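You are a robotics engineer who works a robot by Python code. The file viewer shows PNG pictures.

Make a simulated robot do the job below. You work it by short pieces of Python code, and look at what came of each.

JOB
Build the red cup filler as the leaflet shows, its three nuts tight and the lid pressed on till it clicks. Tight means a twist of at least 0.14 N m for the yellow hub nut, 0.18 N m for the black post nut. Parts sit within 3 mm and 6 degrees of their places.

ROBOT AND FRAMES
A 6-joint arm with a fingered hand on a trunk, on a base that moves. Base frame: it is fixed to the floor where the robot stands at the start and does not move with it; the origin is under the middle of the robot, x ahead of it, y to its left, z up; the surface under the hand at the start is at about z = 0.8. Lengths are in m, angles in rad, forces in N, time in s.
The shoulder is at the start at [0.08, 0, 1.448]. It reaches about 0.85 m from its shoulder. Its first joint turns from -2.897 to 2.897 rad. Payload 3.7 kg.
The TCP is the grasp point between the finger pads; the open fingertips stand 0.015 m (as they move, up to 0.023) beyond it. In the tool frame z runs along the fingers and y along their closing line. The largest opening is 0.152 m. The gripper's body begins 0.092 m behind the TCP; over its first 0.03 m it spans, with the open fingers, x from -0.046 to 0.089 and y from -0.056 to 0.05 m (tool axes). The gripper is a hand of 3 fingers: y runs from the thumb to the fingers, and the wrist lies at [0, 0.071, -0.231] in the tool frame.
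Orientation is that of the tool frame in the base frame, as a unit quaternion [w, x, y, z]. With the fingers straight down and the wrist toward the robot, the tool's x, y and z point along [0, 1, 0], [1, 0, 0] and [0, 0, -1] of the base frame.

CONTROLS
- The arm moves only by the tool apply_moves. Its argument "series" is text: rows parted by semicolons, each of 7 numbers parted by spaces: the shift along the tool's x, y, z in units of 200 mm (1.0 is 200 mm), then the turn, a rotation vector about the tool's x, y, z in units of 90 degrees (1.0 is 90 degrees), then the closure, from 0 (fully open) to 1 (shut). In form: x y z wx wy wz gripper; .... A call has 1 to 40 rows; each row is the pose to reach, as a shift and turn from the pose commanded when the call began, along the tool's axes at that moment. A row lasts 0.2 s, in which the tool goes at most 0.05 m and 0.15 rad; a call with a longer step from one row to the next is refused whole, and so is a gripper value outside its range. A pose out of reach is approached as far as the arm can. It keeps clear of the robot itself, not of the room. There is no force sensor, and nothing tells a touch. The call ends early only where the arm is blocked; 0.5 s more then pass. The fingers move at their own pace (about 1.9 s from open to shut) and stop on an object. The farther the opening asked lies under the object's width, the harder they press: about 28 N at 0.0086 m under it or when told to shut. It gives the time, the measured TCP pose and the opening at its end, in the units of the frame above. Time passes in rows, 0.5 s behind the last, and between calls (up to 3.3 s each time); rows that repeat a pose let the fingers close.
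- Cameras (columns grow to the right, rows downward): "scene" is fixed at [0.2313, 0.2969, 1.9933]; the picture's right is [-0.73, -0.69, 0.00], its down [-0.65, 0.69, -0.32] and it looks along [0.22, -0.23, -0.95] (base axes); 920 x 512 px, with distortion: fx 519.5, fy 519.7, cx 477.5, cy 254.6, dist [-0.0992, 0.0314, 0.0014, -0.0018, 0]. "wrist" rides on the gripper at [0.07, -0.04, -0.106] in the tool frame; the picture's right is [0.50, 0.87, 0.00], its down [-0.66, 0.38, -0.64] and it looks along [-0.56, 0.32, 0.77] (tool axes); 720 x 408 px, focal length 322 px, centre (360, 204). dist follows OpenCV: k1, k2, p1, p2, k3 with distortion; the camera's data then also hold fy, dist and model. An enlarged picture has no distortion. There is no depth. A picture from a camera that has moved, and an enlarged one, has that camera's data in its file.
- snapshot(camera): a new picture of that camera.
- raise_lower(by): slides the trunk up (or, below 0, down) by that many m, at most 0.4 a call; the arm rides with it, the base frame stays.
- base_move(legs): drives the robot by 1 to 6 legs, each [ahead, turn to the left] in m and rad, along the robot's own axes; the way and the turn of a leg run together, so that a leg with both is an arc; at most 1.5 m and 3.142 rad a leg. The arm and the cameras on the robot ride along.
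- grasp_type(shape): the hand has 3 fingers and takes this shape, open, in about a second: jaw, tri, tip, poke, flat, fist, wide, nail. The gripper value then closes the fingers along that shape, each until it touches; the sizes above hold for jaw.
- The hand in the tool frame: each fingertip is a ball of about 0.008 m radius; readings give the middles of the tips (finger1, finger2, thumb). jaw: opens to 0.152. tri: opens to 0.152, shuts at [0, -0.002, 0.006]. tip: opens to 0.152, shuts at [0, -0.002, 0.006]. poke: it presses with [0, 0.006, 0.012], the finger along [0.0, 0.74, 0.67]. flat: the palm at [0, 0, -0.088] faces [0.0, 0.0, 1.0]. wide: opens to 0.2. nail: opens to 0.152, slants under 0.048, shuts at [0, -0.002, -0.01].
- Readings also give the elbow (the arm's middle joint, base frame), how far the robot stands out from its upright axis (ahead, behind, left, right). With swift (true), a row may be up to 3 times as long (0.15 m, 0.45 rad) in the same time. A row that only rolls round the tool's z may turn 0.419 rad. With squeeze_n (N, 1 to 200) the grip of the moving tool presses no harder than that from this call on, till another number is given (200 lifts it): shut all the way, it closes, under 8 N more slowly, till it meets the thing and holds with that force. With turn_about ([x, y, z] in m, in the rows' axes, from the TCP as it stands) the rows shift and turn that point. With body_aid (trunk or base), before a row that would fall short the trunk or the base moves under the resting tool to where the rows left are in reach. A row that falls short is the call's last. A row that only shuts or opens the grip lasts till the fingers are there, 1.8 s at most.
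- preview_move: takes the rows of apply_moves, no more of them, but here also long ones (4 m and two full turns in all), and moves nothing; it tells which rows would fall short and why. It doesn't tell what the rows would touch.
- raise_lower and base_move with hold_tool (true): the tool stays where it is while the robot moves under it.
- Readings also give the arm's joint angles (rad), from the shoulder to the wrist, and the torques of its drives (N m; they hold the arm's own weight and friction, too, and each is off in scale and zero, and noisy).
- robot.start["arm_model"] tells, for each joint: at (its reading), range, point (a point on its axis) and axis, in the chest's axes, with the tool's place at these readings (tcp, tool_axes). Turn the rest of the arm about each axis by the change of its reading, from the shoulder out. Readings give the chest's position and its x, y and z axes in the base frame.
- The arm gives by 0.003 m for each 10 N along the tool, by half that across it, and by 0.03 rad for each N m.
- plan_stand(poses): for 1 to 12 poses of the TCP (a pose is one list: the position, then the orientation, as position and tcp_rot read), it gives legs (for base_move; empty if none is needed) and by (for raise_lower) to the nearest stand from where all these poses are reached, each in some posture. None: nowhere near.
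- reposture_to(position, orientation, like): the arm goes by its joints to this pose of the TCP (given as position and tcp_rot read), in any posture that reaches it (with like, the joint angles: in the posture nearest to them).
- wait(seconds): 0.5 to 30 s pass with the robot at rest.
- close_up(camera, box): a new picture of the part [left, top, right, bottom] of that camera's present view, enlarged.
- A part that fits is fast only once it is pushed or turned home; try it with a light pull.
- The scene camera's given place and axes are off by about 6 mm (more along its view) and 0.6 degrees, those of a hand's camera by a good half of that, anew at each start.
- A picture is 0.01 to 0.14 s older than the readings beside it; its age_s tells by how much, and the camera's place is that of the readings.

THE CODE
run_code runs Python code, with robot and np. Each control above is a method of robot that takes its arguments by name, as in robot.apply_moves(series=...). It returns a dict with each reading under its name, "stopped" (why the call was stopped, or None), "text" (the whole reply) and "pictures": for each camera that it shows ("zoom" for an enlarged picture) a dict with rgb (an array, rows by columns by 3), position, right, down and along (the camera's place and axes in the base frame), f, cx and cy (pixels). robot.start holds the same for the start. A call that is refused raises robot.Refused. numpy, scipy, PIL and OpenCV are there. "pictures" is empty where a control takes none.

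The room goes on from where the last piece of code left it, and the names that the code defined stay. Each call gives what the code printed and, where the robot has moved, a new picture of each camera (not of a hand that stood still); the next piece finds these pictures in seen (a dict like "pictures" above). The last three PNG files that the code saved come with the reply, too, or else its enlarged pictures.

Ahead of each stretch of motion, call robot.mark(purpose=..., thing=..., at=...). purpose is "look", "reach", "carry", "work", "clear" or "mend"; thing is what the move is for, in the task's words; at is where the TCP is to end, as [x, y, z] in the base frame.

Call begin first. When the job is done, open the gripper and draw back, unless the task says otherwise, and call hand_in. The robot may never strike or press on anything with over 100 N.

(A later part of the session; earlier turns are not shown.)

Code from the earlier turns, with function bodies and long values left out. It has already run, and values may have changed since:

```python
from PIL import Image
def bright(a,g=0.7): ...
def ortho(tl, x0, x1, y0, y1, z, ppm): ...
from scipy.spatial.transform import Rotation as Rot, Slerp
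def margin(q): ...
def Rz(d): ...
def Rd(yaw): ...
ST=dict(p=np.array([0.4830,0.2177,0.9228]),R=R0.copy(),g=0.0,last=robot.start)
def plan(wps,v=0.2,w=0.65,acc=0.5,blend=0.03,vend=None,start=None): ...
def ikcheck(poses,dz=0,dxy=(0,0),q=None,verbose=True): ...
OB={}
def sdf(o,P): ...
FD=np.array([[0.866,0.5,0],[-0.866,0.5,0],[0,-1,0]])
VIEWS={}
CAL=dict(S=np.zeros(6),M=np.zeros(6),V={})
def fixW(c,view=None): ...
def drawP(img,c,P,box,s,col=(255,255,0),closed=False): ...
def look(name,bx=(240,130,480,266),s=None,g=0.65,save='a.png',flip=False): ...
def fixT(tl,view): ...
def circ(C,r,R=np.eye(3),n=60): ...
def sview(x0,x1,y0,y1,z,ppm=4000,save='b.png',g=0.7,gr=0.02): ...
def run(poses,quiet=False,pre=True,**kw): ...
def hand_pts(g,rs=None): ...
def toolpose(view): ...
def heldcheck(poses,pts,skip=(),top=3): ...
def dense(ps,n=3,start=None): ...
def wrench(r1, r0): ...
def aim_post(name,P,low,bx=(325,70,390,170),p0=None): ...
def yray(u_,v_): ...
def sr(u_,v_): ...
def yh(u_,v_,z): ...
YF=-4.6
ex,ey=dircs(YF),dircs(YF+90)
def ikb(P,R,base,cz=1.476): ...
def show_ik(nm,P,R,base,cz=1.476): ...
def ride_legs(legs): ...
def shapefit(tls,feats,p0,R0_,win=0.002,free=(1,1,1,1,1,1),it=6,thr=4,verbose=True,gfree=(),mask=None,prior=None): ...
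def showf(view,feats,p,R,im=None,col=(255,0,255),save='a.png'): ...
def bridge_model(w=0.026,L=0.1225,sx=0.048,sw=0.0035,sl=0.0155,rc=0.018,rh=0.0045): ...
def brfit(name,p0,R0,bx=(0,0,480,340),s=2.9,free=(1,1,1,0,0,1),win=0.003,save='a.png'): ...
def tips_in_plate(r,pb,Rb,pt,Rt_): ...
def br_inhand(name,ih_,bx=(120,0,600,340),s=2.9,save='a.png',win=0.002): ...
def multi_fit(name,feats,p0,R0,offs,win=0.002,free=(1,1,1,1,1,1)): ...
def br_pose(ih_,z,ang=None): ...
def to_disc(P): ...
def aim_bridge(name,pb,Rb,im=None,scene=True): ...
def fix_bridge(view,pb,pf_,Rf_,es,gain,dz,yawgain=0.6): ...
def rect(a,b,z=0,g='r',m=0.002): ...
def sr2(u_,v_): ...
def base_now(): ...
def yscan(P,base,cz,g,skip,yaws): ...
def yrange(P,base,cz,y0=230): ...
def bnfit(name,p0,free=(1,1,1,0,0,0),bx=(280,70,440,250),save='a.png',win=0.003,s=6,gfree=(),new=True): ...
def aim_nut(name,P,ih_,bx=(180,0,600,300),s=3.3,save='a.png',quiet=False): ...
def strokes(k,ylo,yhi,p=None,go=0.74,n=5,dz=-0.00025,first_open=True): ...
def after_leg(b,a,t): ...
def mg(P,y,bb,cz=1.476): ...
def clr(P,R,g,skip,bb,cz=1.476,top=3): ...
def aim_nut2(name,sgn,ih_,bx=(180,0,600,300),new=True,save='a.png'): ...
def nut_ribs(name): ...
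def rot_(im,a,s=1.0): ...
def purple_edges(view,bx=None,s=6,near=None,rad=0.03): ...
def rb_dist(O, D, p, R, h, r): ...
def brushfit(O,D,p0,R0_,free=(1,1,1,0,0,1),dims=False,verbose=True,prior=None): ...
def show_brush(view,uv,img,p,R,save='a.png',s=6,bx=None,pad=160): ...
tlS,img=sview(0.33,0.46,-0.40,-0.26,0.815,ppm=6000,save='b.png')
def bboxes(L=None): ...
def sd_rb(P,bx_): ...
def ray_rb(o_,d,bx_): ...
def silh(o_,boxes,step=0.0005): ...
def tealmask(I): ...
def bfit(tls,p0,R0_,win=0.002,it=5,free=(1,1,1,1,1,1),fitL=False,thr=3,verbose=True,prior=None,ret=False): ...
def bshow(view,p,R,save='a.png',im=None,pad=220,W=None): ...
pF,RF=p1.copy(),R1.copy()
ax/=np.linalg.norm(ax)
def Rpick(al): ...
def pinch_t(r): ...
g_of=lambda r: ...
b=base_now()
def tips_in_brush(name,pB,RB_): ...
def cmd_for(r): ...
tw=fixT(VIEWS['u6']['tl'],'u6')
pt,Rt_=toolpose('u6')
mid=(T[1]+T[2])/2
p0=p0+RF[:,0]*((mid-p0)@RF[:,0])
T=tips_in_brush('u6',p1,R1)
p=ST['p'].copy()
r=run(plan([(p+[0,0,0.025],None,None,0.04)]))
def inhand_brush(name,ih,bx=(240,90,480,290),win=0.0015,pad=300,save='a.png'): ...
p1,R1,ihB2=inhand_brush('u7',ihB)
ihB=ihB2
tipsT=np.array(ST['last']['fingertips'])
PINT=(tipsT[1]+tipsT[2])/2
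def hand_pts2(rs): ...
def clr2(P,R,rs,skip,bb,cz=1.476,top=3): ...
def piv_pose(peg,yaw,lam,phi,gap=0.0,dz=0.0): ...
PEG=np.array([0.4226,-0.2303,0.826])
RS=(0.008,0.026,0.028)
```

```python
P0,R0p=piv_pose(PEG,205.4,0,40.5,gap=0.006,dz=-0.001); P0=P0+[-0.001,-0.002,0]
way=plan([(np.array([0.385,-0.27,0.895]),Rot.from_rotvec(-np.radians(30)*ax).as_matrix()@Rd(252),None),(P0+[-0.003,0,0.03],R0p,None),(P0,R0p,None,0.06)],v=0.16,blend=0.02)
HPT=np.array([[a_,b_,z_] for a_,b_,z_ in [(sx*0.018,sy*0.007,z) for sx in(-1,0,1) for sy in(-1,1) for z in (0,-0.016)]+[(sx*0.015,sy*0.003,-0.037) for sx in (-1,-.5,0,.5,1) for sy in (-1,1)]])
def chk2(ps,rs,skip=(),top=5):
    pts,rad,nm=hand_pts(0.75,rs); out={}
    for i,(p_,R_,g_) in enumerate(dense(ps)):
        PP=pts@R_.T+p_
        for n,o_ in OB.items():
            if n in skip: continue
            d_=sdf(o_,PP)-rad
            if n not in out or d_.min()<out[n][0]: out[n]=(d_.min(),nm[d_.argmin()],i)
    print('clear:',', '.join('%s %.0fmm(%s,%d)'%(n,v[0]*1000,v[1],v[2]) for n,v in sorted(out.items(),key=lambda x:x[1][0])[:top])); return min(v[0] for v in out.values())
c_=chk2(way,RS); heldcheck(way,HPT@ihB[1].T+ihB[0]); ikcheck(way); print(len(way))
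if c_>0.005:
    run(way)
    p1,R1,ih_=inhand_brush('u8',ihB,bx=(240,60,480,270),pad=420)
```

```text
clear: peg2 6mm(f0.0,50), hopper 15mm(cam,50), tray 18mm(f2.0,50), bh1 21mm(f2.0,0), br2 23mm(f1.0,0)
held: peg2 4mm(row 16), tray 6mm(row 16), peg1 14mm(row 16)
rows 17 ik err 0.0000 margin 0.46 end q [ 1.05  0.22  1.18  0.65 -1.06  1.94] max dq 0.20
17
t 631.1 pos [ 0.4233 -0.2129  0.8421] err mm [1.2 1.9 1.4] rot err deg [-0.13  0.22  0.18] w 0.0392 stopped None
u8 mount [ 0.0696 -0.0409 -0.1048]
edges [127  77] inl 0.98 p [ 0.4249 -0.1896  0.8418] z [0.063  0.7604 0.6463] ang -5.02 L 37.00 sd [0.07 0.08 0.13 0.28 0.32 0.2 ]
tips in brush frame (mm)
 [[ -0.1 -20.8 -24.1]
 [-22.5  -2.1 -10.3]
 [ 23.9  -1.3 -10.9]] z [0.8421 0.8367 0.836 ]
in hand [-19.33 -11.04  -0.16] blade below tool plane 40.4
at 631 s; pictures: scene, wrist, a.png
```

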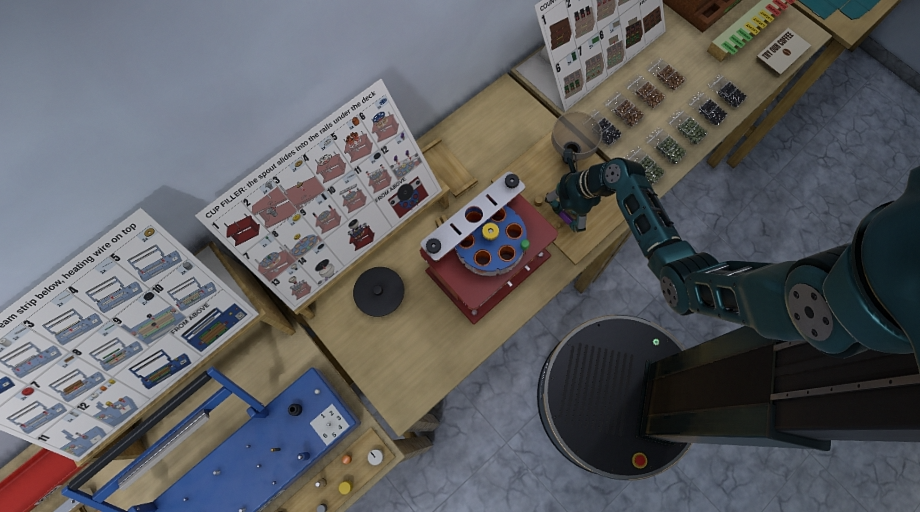

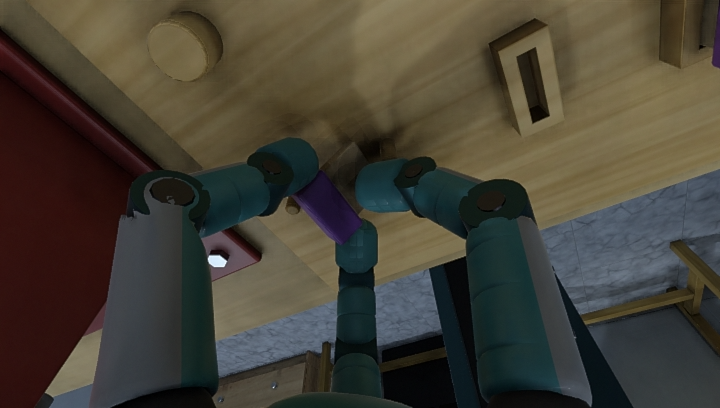

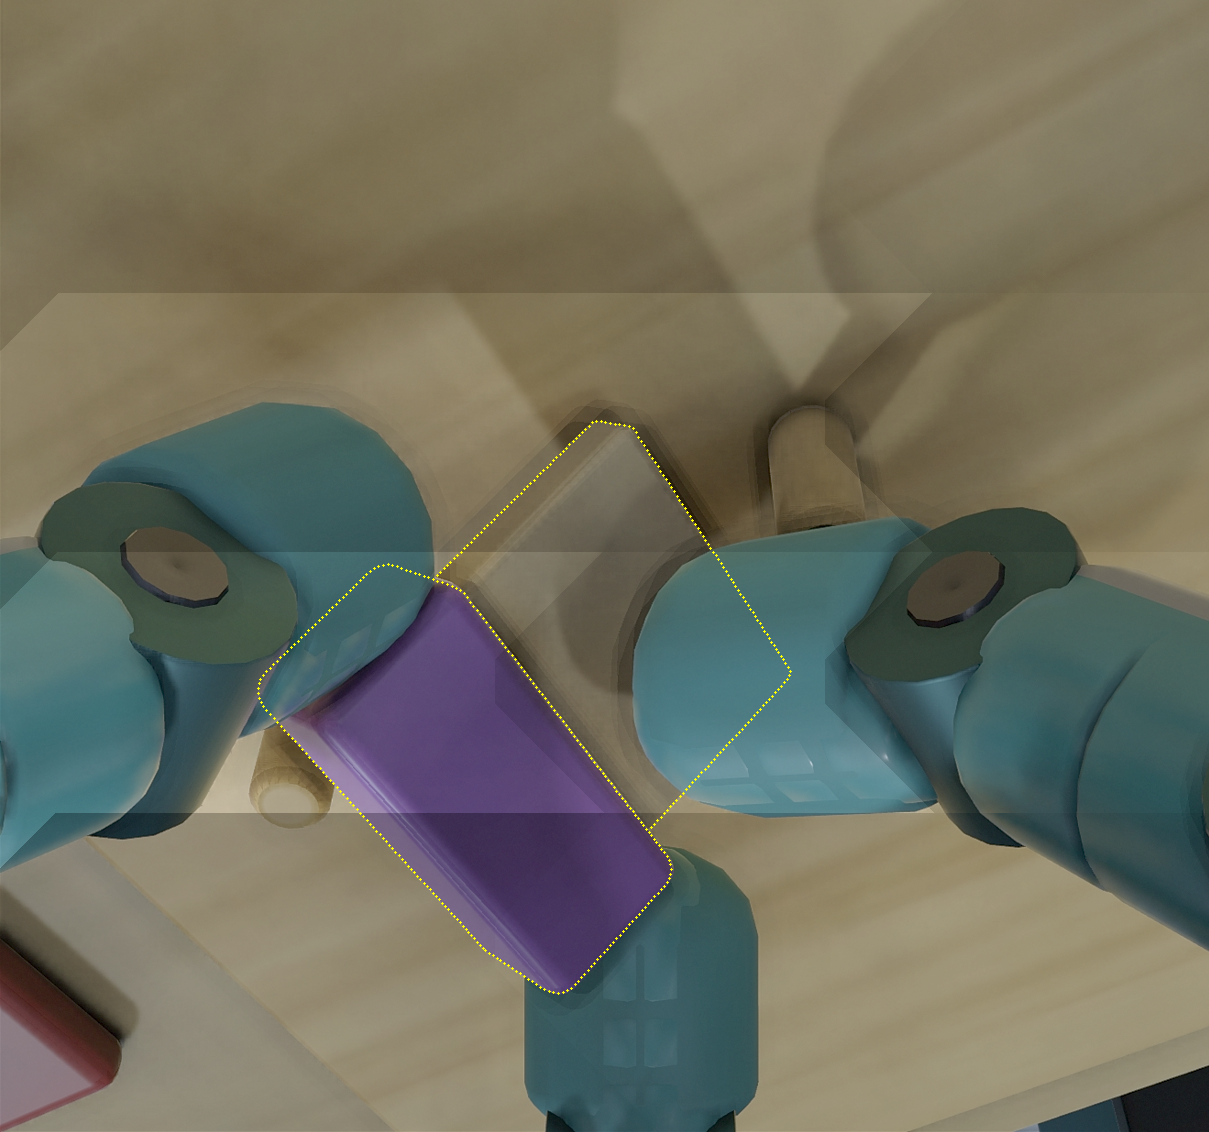

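```python
ihB=ih_
look('u8b',(440,0,620,170),s=6,g=0.6,save=None); CAL['V']['u8b']=np.zeros(6)
th=fixT(VIEWS['u8b']['tl'],'u8b')
HOLD=rect(0.0215,0.0095,0,'o',0.001)+rect(0.0155,0.0035,0,'i',0.0007)
ph_,Rh_=shapefit([th],HOLD,np.array([0.417,-0.2935,0.819]),Rz(YF),win=0.002,free=(1,1,1,0,0,1),it=6,thr=2,gfree=('ox','oy','ix','iy')[:0])
showf('u8b',HOLD,ph_,Rh_,save='b.png')
V=VIEWS['u8']; c=fixW(V['c'],'u8')
def ray(view,u_,v_):
    V=VIEWS[view]; c=fixW(V['c'],view); U=V['bx'][0]+u_/V['s']; W=V['bx'][1]+v_/V['s']
    d=(U-c['cx'])/c['f']*c['right']+(W-c['cy'])/c['f']*c['down']+c['along']; return c['position'],d/np.linalg.norm(d)
def onz(view,u_,v_,z): o_,d=ray(view,u_,v_); return o_+d*(z-o_[2])/d[2]
zt=ph_[2]-0.010
A=onz('u8',768,447,zt);B_=onz('u8',853,447,zt);C_=onz('u8',811,405,zt); print(A,B_,C_,np.linalg.norm(A-B_))
print('peg1 top',onz('u8',291,801,zt+0.017))
tip=p1+R1@np.array([0,-0.003,-0.037]); tip2=p1+R1@np.array([0,0.003,-0.037]); print('blade tip corners',tip,tip2)
im=V['img'].copy()
for cc in ((A+B_)/2,):
    for z in (0,0.017): drawP(im,c,circ(cc+[0,0,z],0.004),V['bx'],V['s'],(255,0,255))
Image.fromarray(im[300:900,200:1000]).save('a.png')
```

```text
u8b mount [ 0.0696 -0.0409 -0.1048]
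edges 181 inl 0.67 p [ 0.4144 -0.295   0.8182] tilt [0. 0.] ang -4.91 {}
[ 0.4248 -0.2269  0.8082] [ 0.4205 -0.2332  0.8082] [ 0.4262 -0.2323  0.8082] 0.007639980279017566
peg1 top [ 0.4273 -0.1755  0.8252]
blade tip corners [ 0.4223 -0.2197  0.8202] [ 0.4227 -0.2158  0.8156]
at 631 s; pictures: b.png, a.png
```

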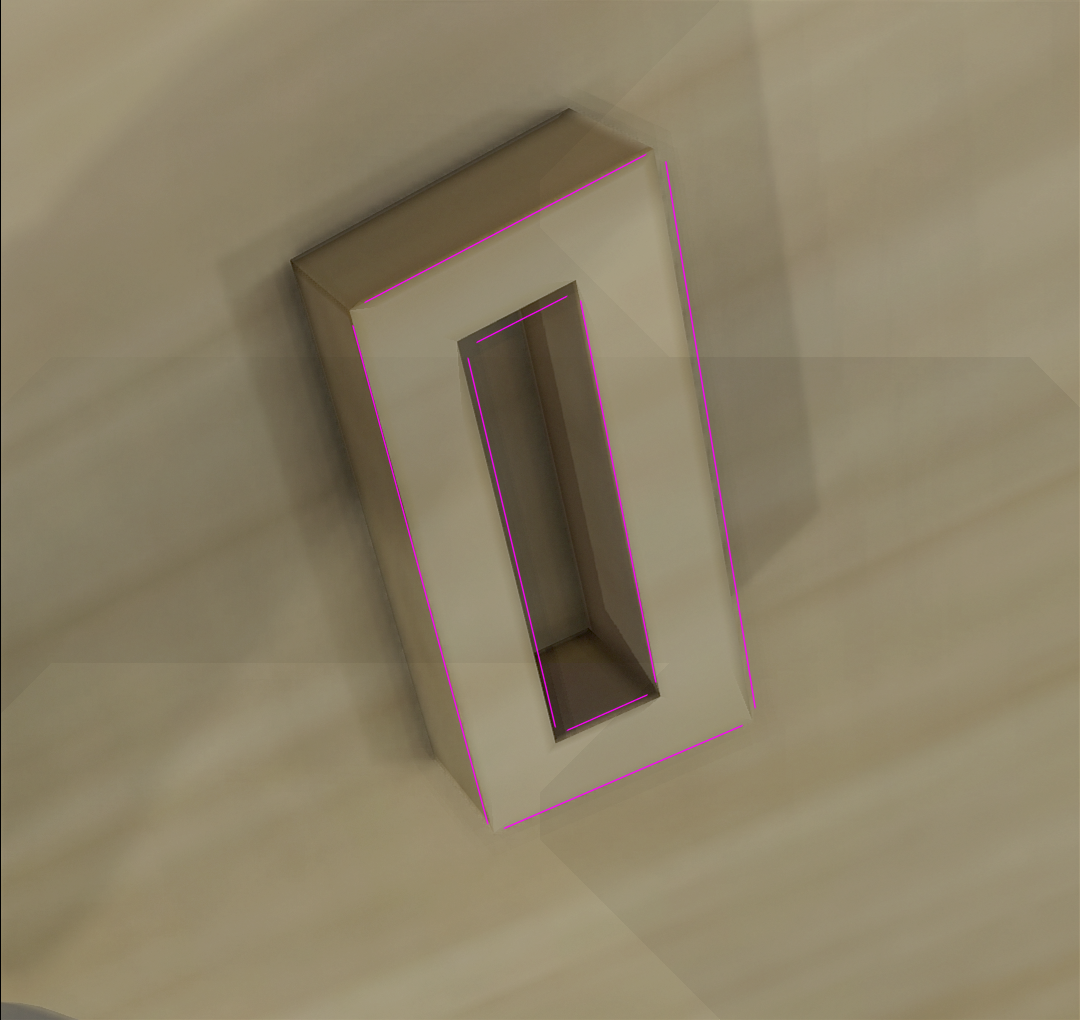

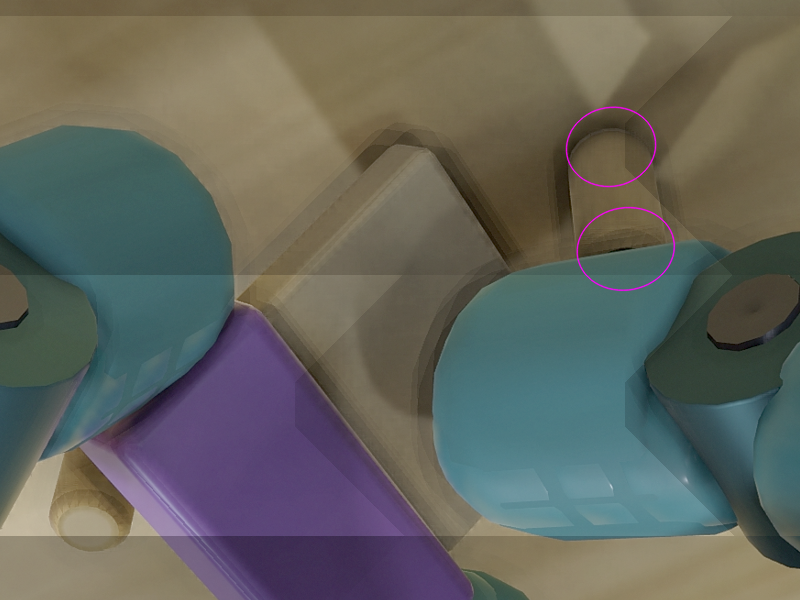

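```python
A=onz('u8',768,470,zt);B_=onz('u8',853,470,zt); pegv=(A+B_)/2; print(pegv,np.linalg.norm(A-B_))
p1t=pegv+0.055*ey; o_,d_=ray('u8',291,824); t=((p1t[:2]-o_[:2])@d_[:2])/(d_[:2]@d_[:2]); print('peg top z from peg1',o_+t*d_,p1t)
im=V['img'].copy()
for cc in (pegv,p1t):
    for z in (0,0.016): drawP(im,c,circ(cc+[0,0,z],0.0038),V['bx'],V['s'],(255,0,255))
Image.fromarray(im[300:900,200:1000]).save('a.png')
print('tip - peg (frame)',Rz(YF).T@(tip-pegv)*1000)
```

```text
[ 0.4206 -0.2289  0.8082] 0.007712591649369762
peg top z from peg1 [ 0.4253 -0.1738  0.8255] [ 0.425  -0.174   0.8082]
tip - peg (frame) [ 0.9828  9.3011 11.9809]
at 631 s; pictures: a.png
```

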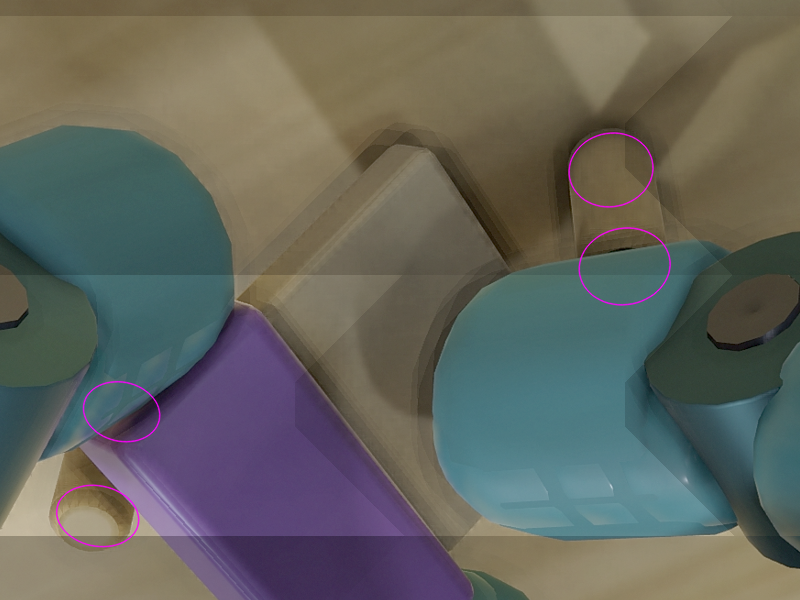

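```python
pt,Rt_=toolpose('u8'); tipsT=np.array(ST['last']['fingertips']); pin0=pt+Rt_@((tipsT[1]+tipsT[2])/2); v0=pin0-tip
C0=pegv+0.0039*ey+[0,0,0.009]; base_cmd=ST['p'].copy(); Rv=ST['R']
def sw(dl):
    D_=Rot.from_rotvec(np.radians(dl)*ex).as_matrix()
    return base_cmd+(C0+[0,0,0.003*dl/50]+D_@v0-pin0)
print(v0*1000,[(Rz(YF).T@(sw(a)-base_cmd)*1000).round(1) for a in (0,25,49)])
rows=[(base_cmd+0.5*(sw(0)-base_cmd)+[0,0,-0.0008],Rv,ST['g']),(sw(0),Rv,ST['g'])]+[(sw(a),Rv,ST['g']) for a in (4,9,14,19,24)]
rf=ST['last']; r=run(rows); print(r['fingertips']); wrench(r,rf)
Dg=Rot.from_rotvec(np.radians(22)*(Rt_.T@ex)).as_matrix(); PINT=(tipsT[1]+tipsT[2])/2
def ih_rot(ih,dl):
    Dg=Rot.from_rotvec(np.radians(dl)*(Rt_.T@ex)).as_matrix(); return (PINT+Dg@(ih[0]-PINT),Dg@ih[1])
p1,R1,ih_=inhand_brush('u9',ih_rot(ihB,22),bx=(240,60,480,270),pad=420,win=0.003)
```

```text
[ 2.4073 20.8454 16.128 ] [array([-1. , -5.4, -3. ]), array([ -1. , -14.2,   5.9]), array([ -1. , -24.8,  10.2])]
t 633.0 pos [ 0.4207 -0.2257  0.8458] err mm [ 0.6  2.8 -0.4] rot err deg [-0.07  0.32  0.33] w 0.0401 stopped None
[[0.0124, 0.0069, 0.0006], [-0.0228, 0.013, 0.0051], [-0.0004, -0.0284, 0.0047]]
dtau [ 0.43  1.59  0.13 -0.32  0.29 -0.03] wrench [ 1.91 -4.71 -1.59  0.78  0.58  0.09] | regularised [-0.8  -1.33  0.35  0.01  0.03 -0.12]
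u9 mount [ 0.0686 -0.0401 -0.1057]
edges [127  91] inl 0.84 p [ 0.4209 -0.2018  0.8464] z [0.0579 0.6455 0.7615] ang -4.15 L 37.00 sd [0.08 0.08 0.14 0.21 0.26 0.17]
tips in brush frame (mm)
 [[  0.6 -27.1 -23.9]
 [-22.   -3.1  -9.6]
 [ 25.   -2.9  -8.3]] z [0.8458 0.8414 0.8416]
in hand [-19.33 -10.44   0.02] blade below tool plane 49.6
at 633 s; pictures: scene, wrist, a.png
```

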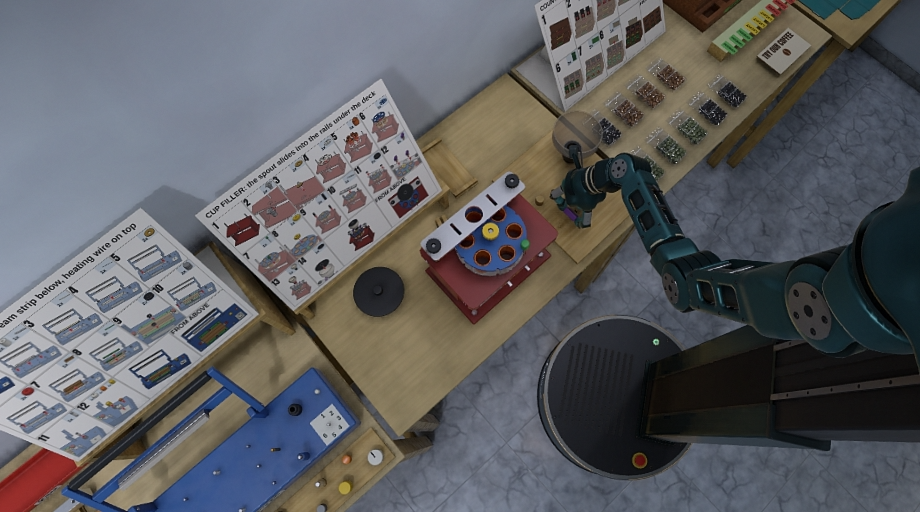

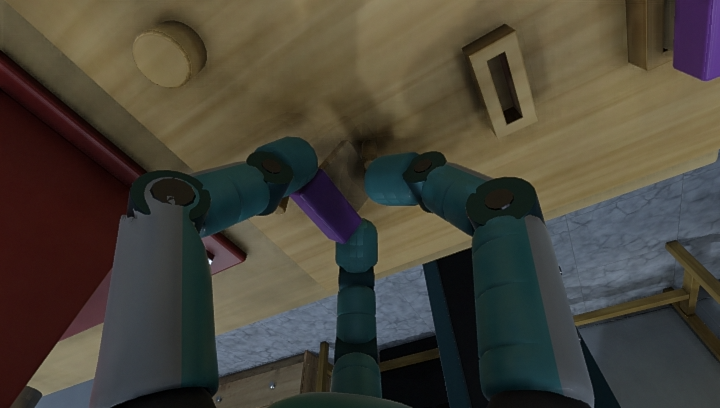

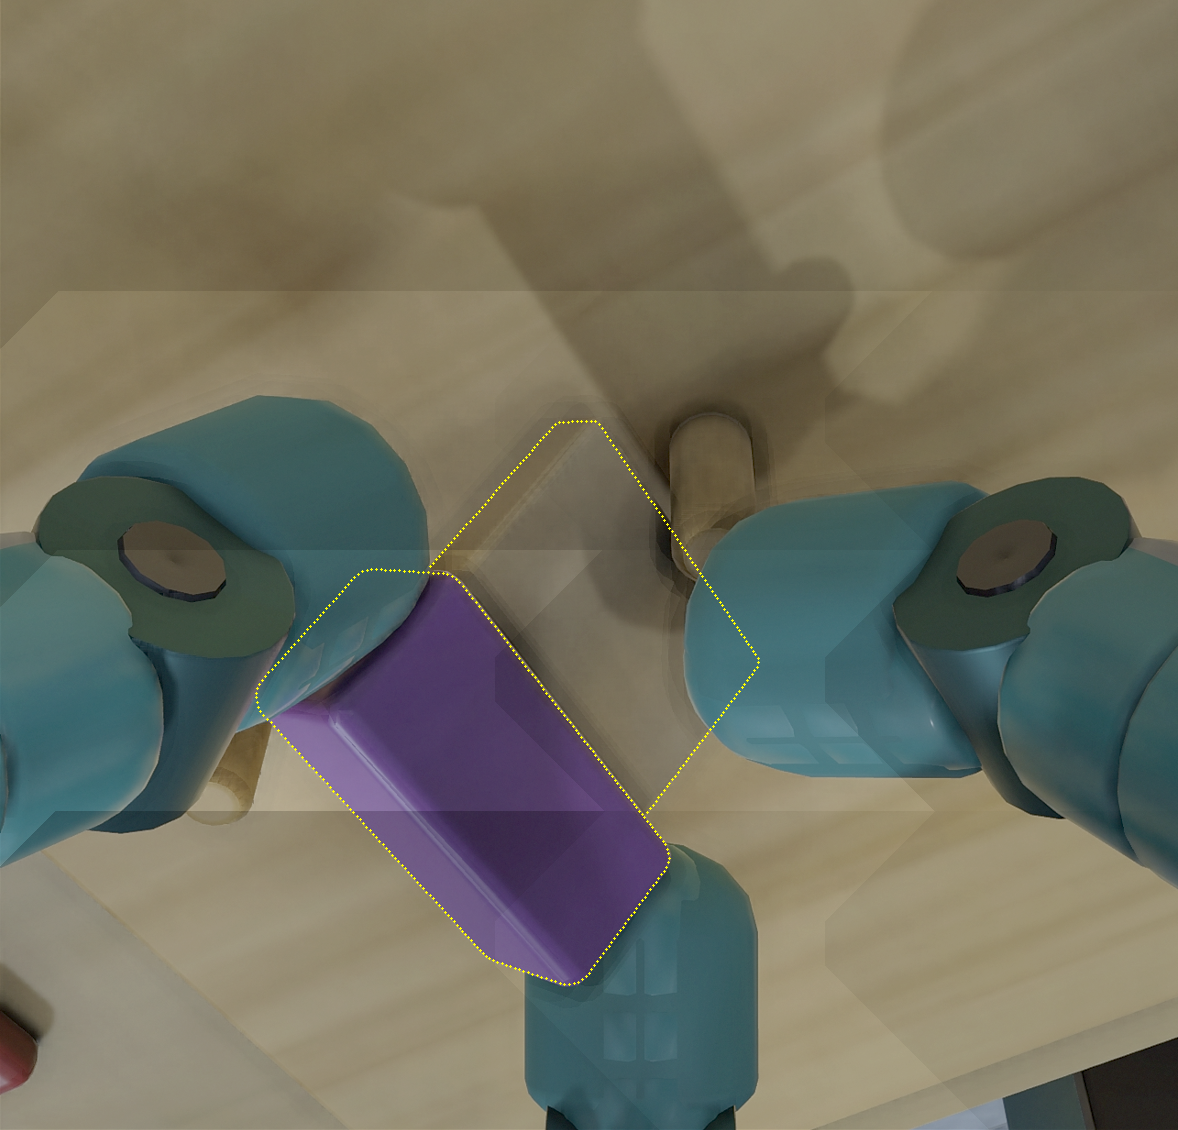

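```python
look('u9b',(420,0,600,170),s=6,g=0.6,save=None); CAL['V']['u9b']=np.zeros(6)
HOLD=rect(0.0212,0.0090,0,'o',0.001)+rect(0.016,0.0038,0,'i',0.0007)
for n in ('u8b','u9b'):
    ph_,Rh_=shapefit([fixT(VIEWS[n]['tl'],n)],HOLD,np.array([0.4144,-0.295,0.8182]),Rz(YF),win=0.003,free=(1,1,0,0,0,1),it=6,thr=2,gfree=('ox','oy','ix','iy'))
showf('u9b',HOLD,ph_,Rh_,save='b.png')
tipn=p1+R1@np.array([0,-0.003,-0.037]); print('tip',tipn, 'tool',toolpose('u8')[0],toolpose('u9')[0])
V=VIEWS['u9']; c=fixW(V['c'],'u9'); im=V['img'].copy()
for z in (0,0.016): drawP(im,c,circ(pegv+[0,0,z],0.0038),V['bx'],V['s'],(255,0,255))
Image.fromarray(im[300:900,300:1000]).resize((1400,1200)).save('a.png')
tlS2,img=sview(0.30,0.64,-0.42,-0.14,0.809,ppm=3000,save=None,gr=0)
img0=bright(ortho(fixT(tlS,'S'),0.30,0.64,-0.42,-0.14,0.809,3000),0.7)
Image.fromarray(np.concatenate([img0,img],1)).save('c.png')
```

```text
u9b mount [ 0.0686 -0.0401 -0.1057]
edges 184 inl 0.99 p [ 0.4144 -0.2948  0.8182] tilt [0. 0.] ang -4.72 {'ox': 0.34, 'oy': 0.21, 'ix': 0.16, 'iy': -0.15}
edges 171 inl 0.99 p [ 0.414  -0.2948  0.8182] tilt [0. 0.] ang -4.20 {'ox': 0.4, 'oy': -2.55, 'ix': 0.22, 'iy': 2.65}
tip [ 0.4186 -0.2279  0.8201] tool [ 0.4232 -0.2118  0.8417] [ 0.4198 -0.2237  0.8464]
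at 633 s; pictures: b.png, a.png, c.png
```

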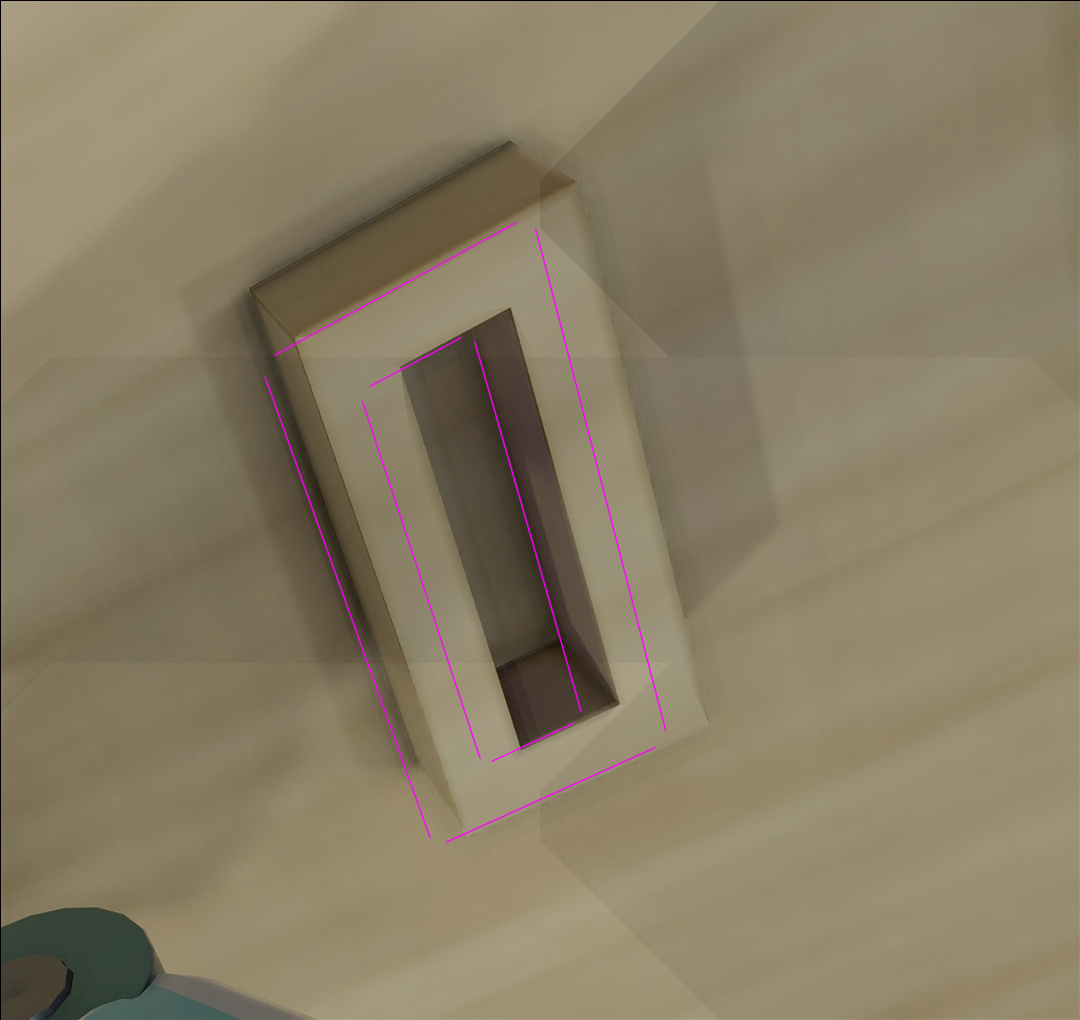

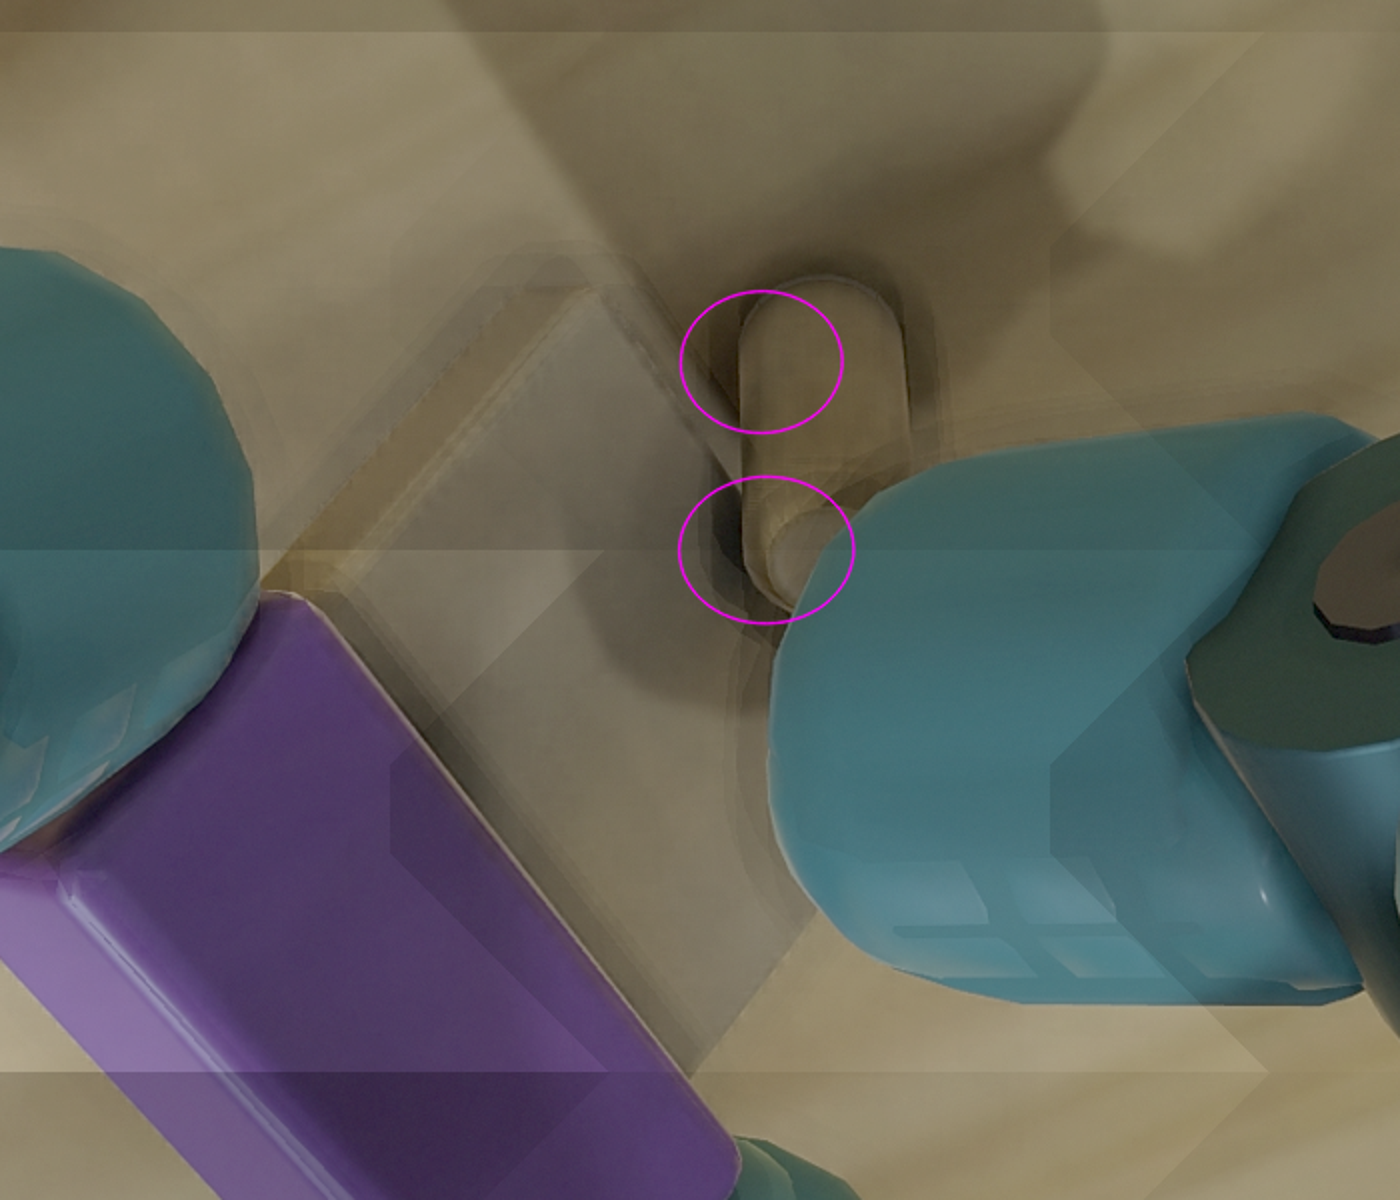

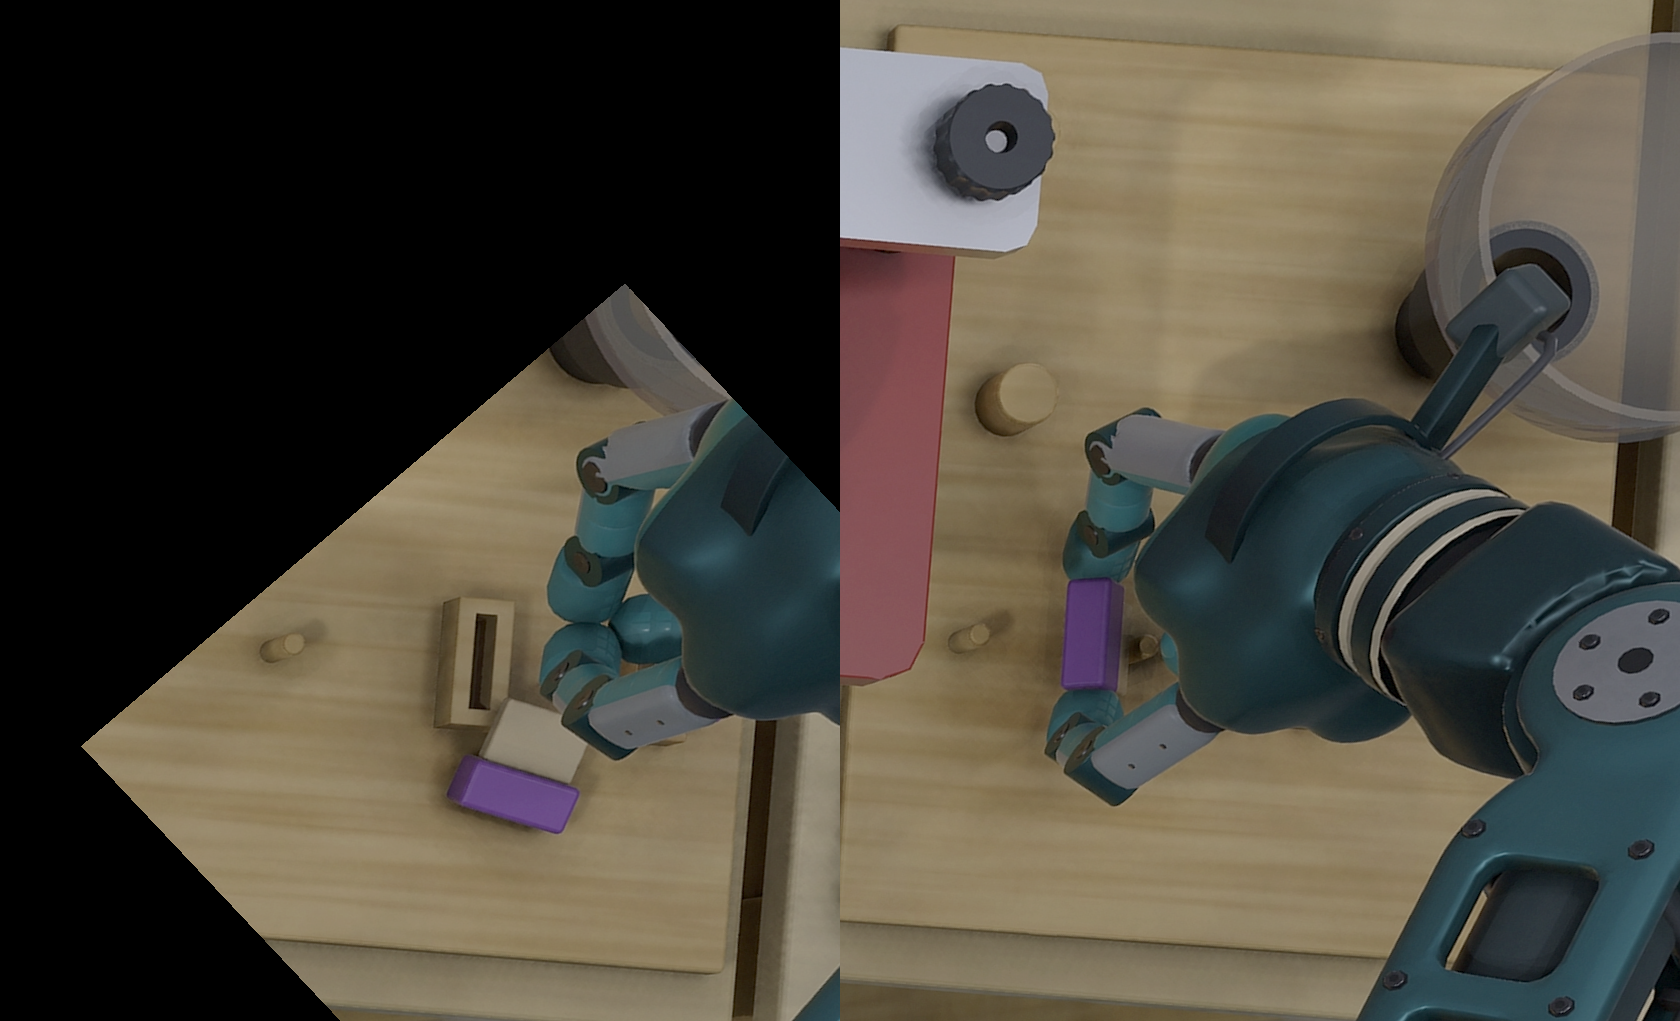

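```python
ihB=ih_
def swing_rows(view,p1,R1,total,step=4,dz=0.0):
    pt,Rt_=toolpose(view); tipsT=np.array(ST['last']['fingertips']); pin=pt+Rt_@((tipsT[1]+tipsT[2])/2); tip=p1+R1@np.array([0,-0.003,-0.037]); v0=pin-tip
    n=int(np.ceil(total/step)); return [(ST['p']+(Rot.from_rotvec(np.radians(a)*ex).as_matrix()@v0-v0)+[0,0,dz*a/total],ST['R'],ST['g']) for a in np.linspace(0,total,n+1)[1:]]
rows=[(ST['p'].copy(),ST['R'],ST['g'])]+swing_rows('u9',p1,R1,15,dz=-0.0005)
r=run(rows,squeeze_n=7); print(r['fingertips'])
p1,R1,ih_=inhand_brush('u10',ih_rot(ihB,12),bx=(240,60,480,270),pad=420,win=0.003)
look('u10b',(420,0,600,170),s=6,g=0.6,save=None); CAL['V']['u10b']=np.zeros(6)
HOLD=rect(0.0215,0.0092,0,'o',0.001)+rect(0.0162,0.00365,0,'i',0.0007)
ph_,Rh_=shapefit([fixT(VIEWS['u10b']['tl'],'u10b')],HOLD,np.array([0.414,-0.298,0.8182]),Rz(YF),win=0.002,free=(1,1,0,0,0,1),it=6,thr=2)
print('tip',p1+R1@np.array([0,-0.003,-0.037]))
```

```text
t 634.6 pos [ 0.4213 -0.2318  0.8507] err mm [1.7 2.8 1. ] rot err deg [-0.07  0.32  0.33] w 0.0391 stopped None
[[0.0156, 0.0088, 0.0032], [-0.0227, 0.0145, 0.0053], [-0.0006, -0.0278, 0.006]]
u10 mount [ 0.0712 -0.04   -0.1048]
edges [130 110] inl 0.85 p [ 0.4226 -0.2124  0.8523] z [0.0449 0.426  0.9036] ang -4.50 L 37.00 sd [0.11 0.13 0.22 0.2  0.23 0.17]
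tips in brush frame (mm)
 [[  0.5 -32.  -20.9]
 [-23.6  -3.7 -10. ]
 [ 24.1  -1.7  -9.4]] z [0.8472 0.8452 0.8442]
in hand [-17.43  -9.76  -1.97] blade below tool plane 64.7
u10b mount [ 0.0712 -0.04   -0.1048]
edges 184 inl 0.99 p [ 0.4157 -0.2995  0.8182] tilt [0. 0.] ang -4.09 {}
tip [ 0.4207 -0.2309  0.8202]
at 635 s; pictures: scene, wrist, a.png
```

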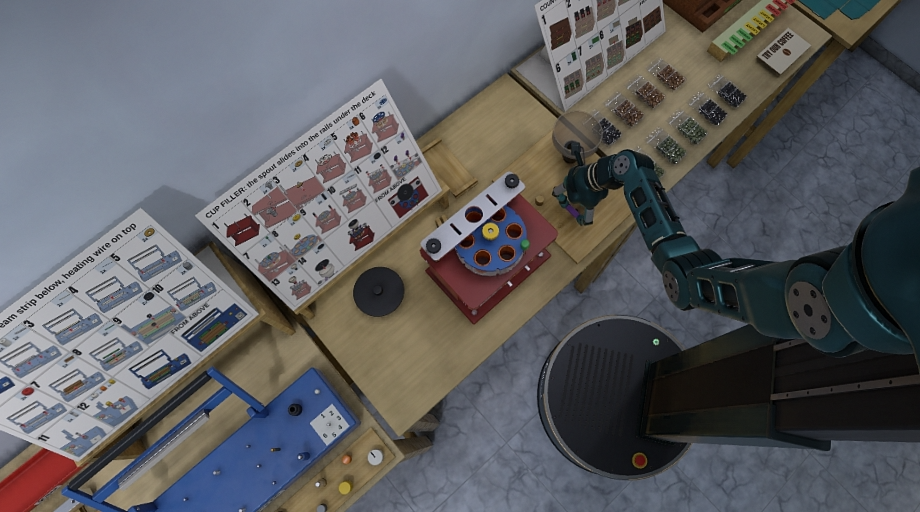

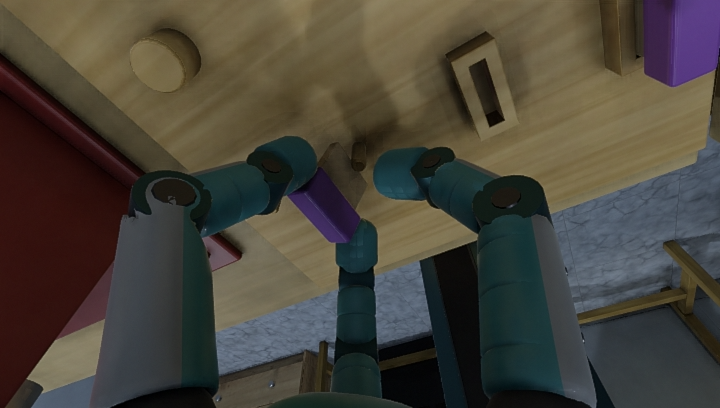

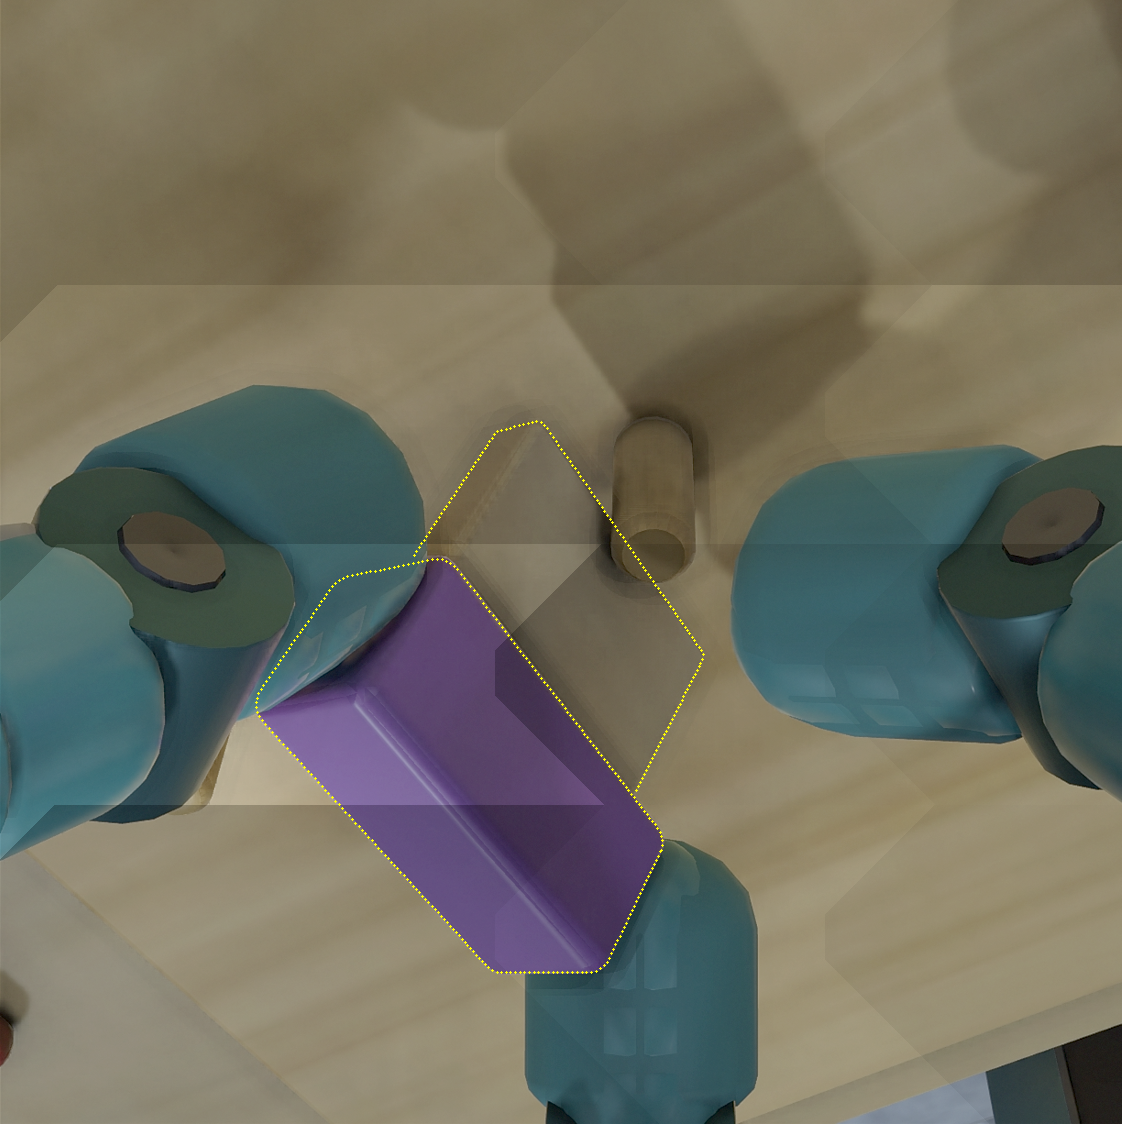

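```python
ihB=ih_
rows=swing_rows('u10',p1,R1,24.5,step=5,dz=-0.0005)
r=run(rows); print(r['fingertips'])
p1,R1,ih_=inhand_brush('u11',ih_rot(ihB,23),bx=(240,60,480,270),pad=420,win=0.003)
```

```text
t 636.1 pos [ 0.4211 -0.2432  0.8517] err mm [ 2.4  2.6 -0.3] rot err deg [-0.13  0.22  0.33] w 0.0354 stopped None
[[0.0182, 0.0097, 0.0039], [-0.0219, 0.0132, 0.0053], [-0.0009, -0.0261, 0.0067]]
u11 mount [ 0.0687 -0.0398 -0.1058]
edges [117  63] inl 0.94 p [ 0.4198 -0.2271  0.8566] z [-0.0094 -0.0539  0.9985] ang -4.63 L 37.00 sd [0.18 0.14 0.26 0.1  0.3  0.16]
tips in brush frame (mm)
 [[  1.8 -35.3  -6.1]
 [-21.4  -2.5  -9.1]
 [ 23.1  -1.  -11. ]] z [0.8486 0.8473 0.8457]
in hand [-12.91  -6.18  -4.09] blade below tool plane 93.2
at 636 s; pictures: scene, wrist, a.png
```

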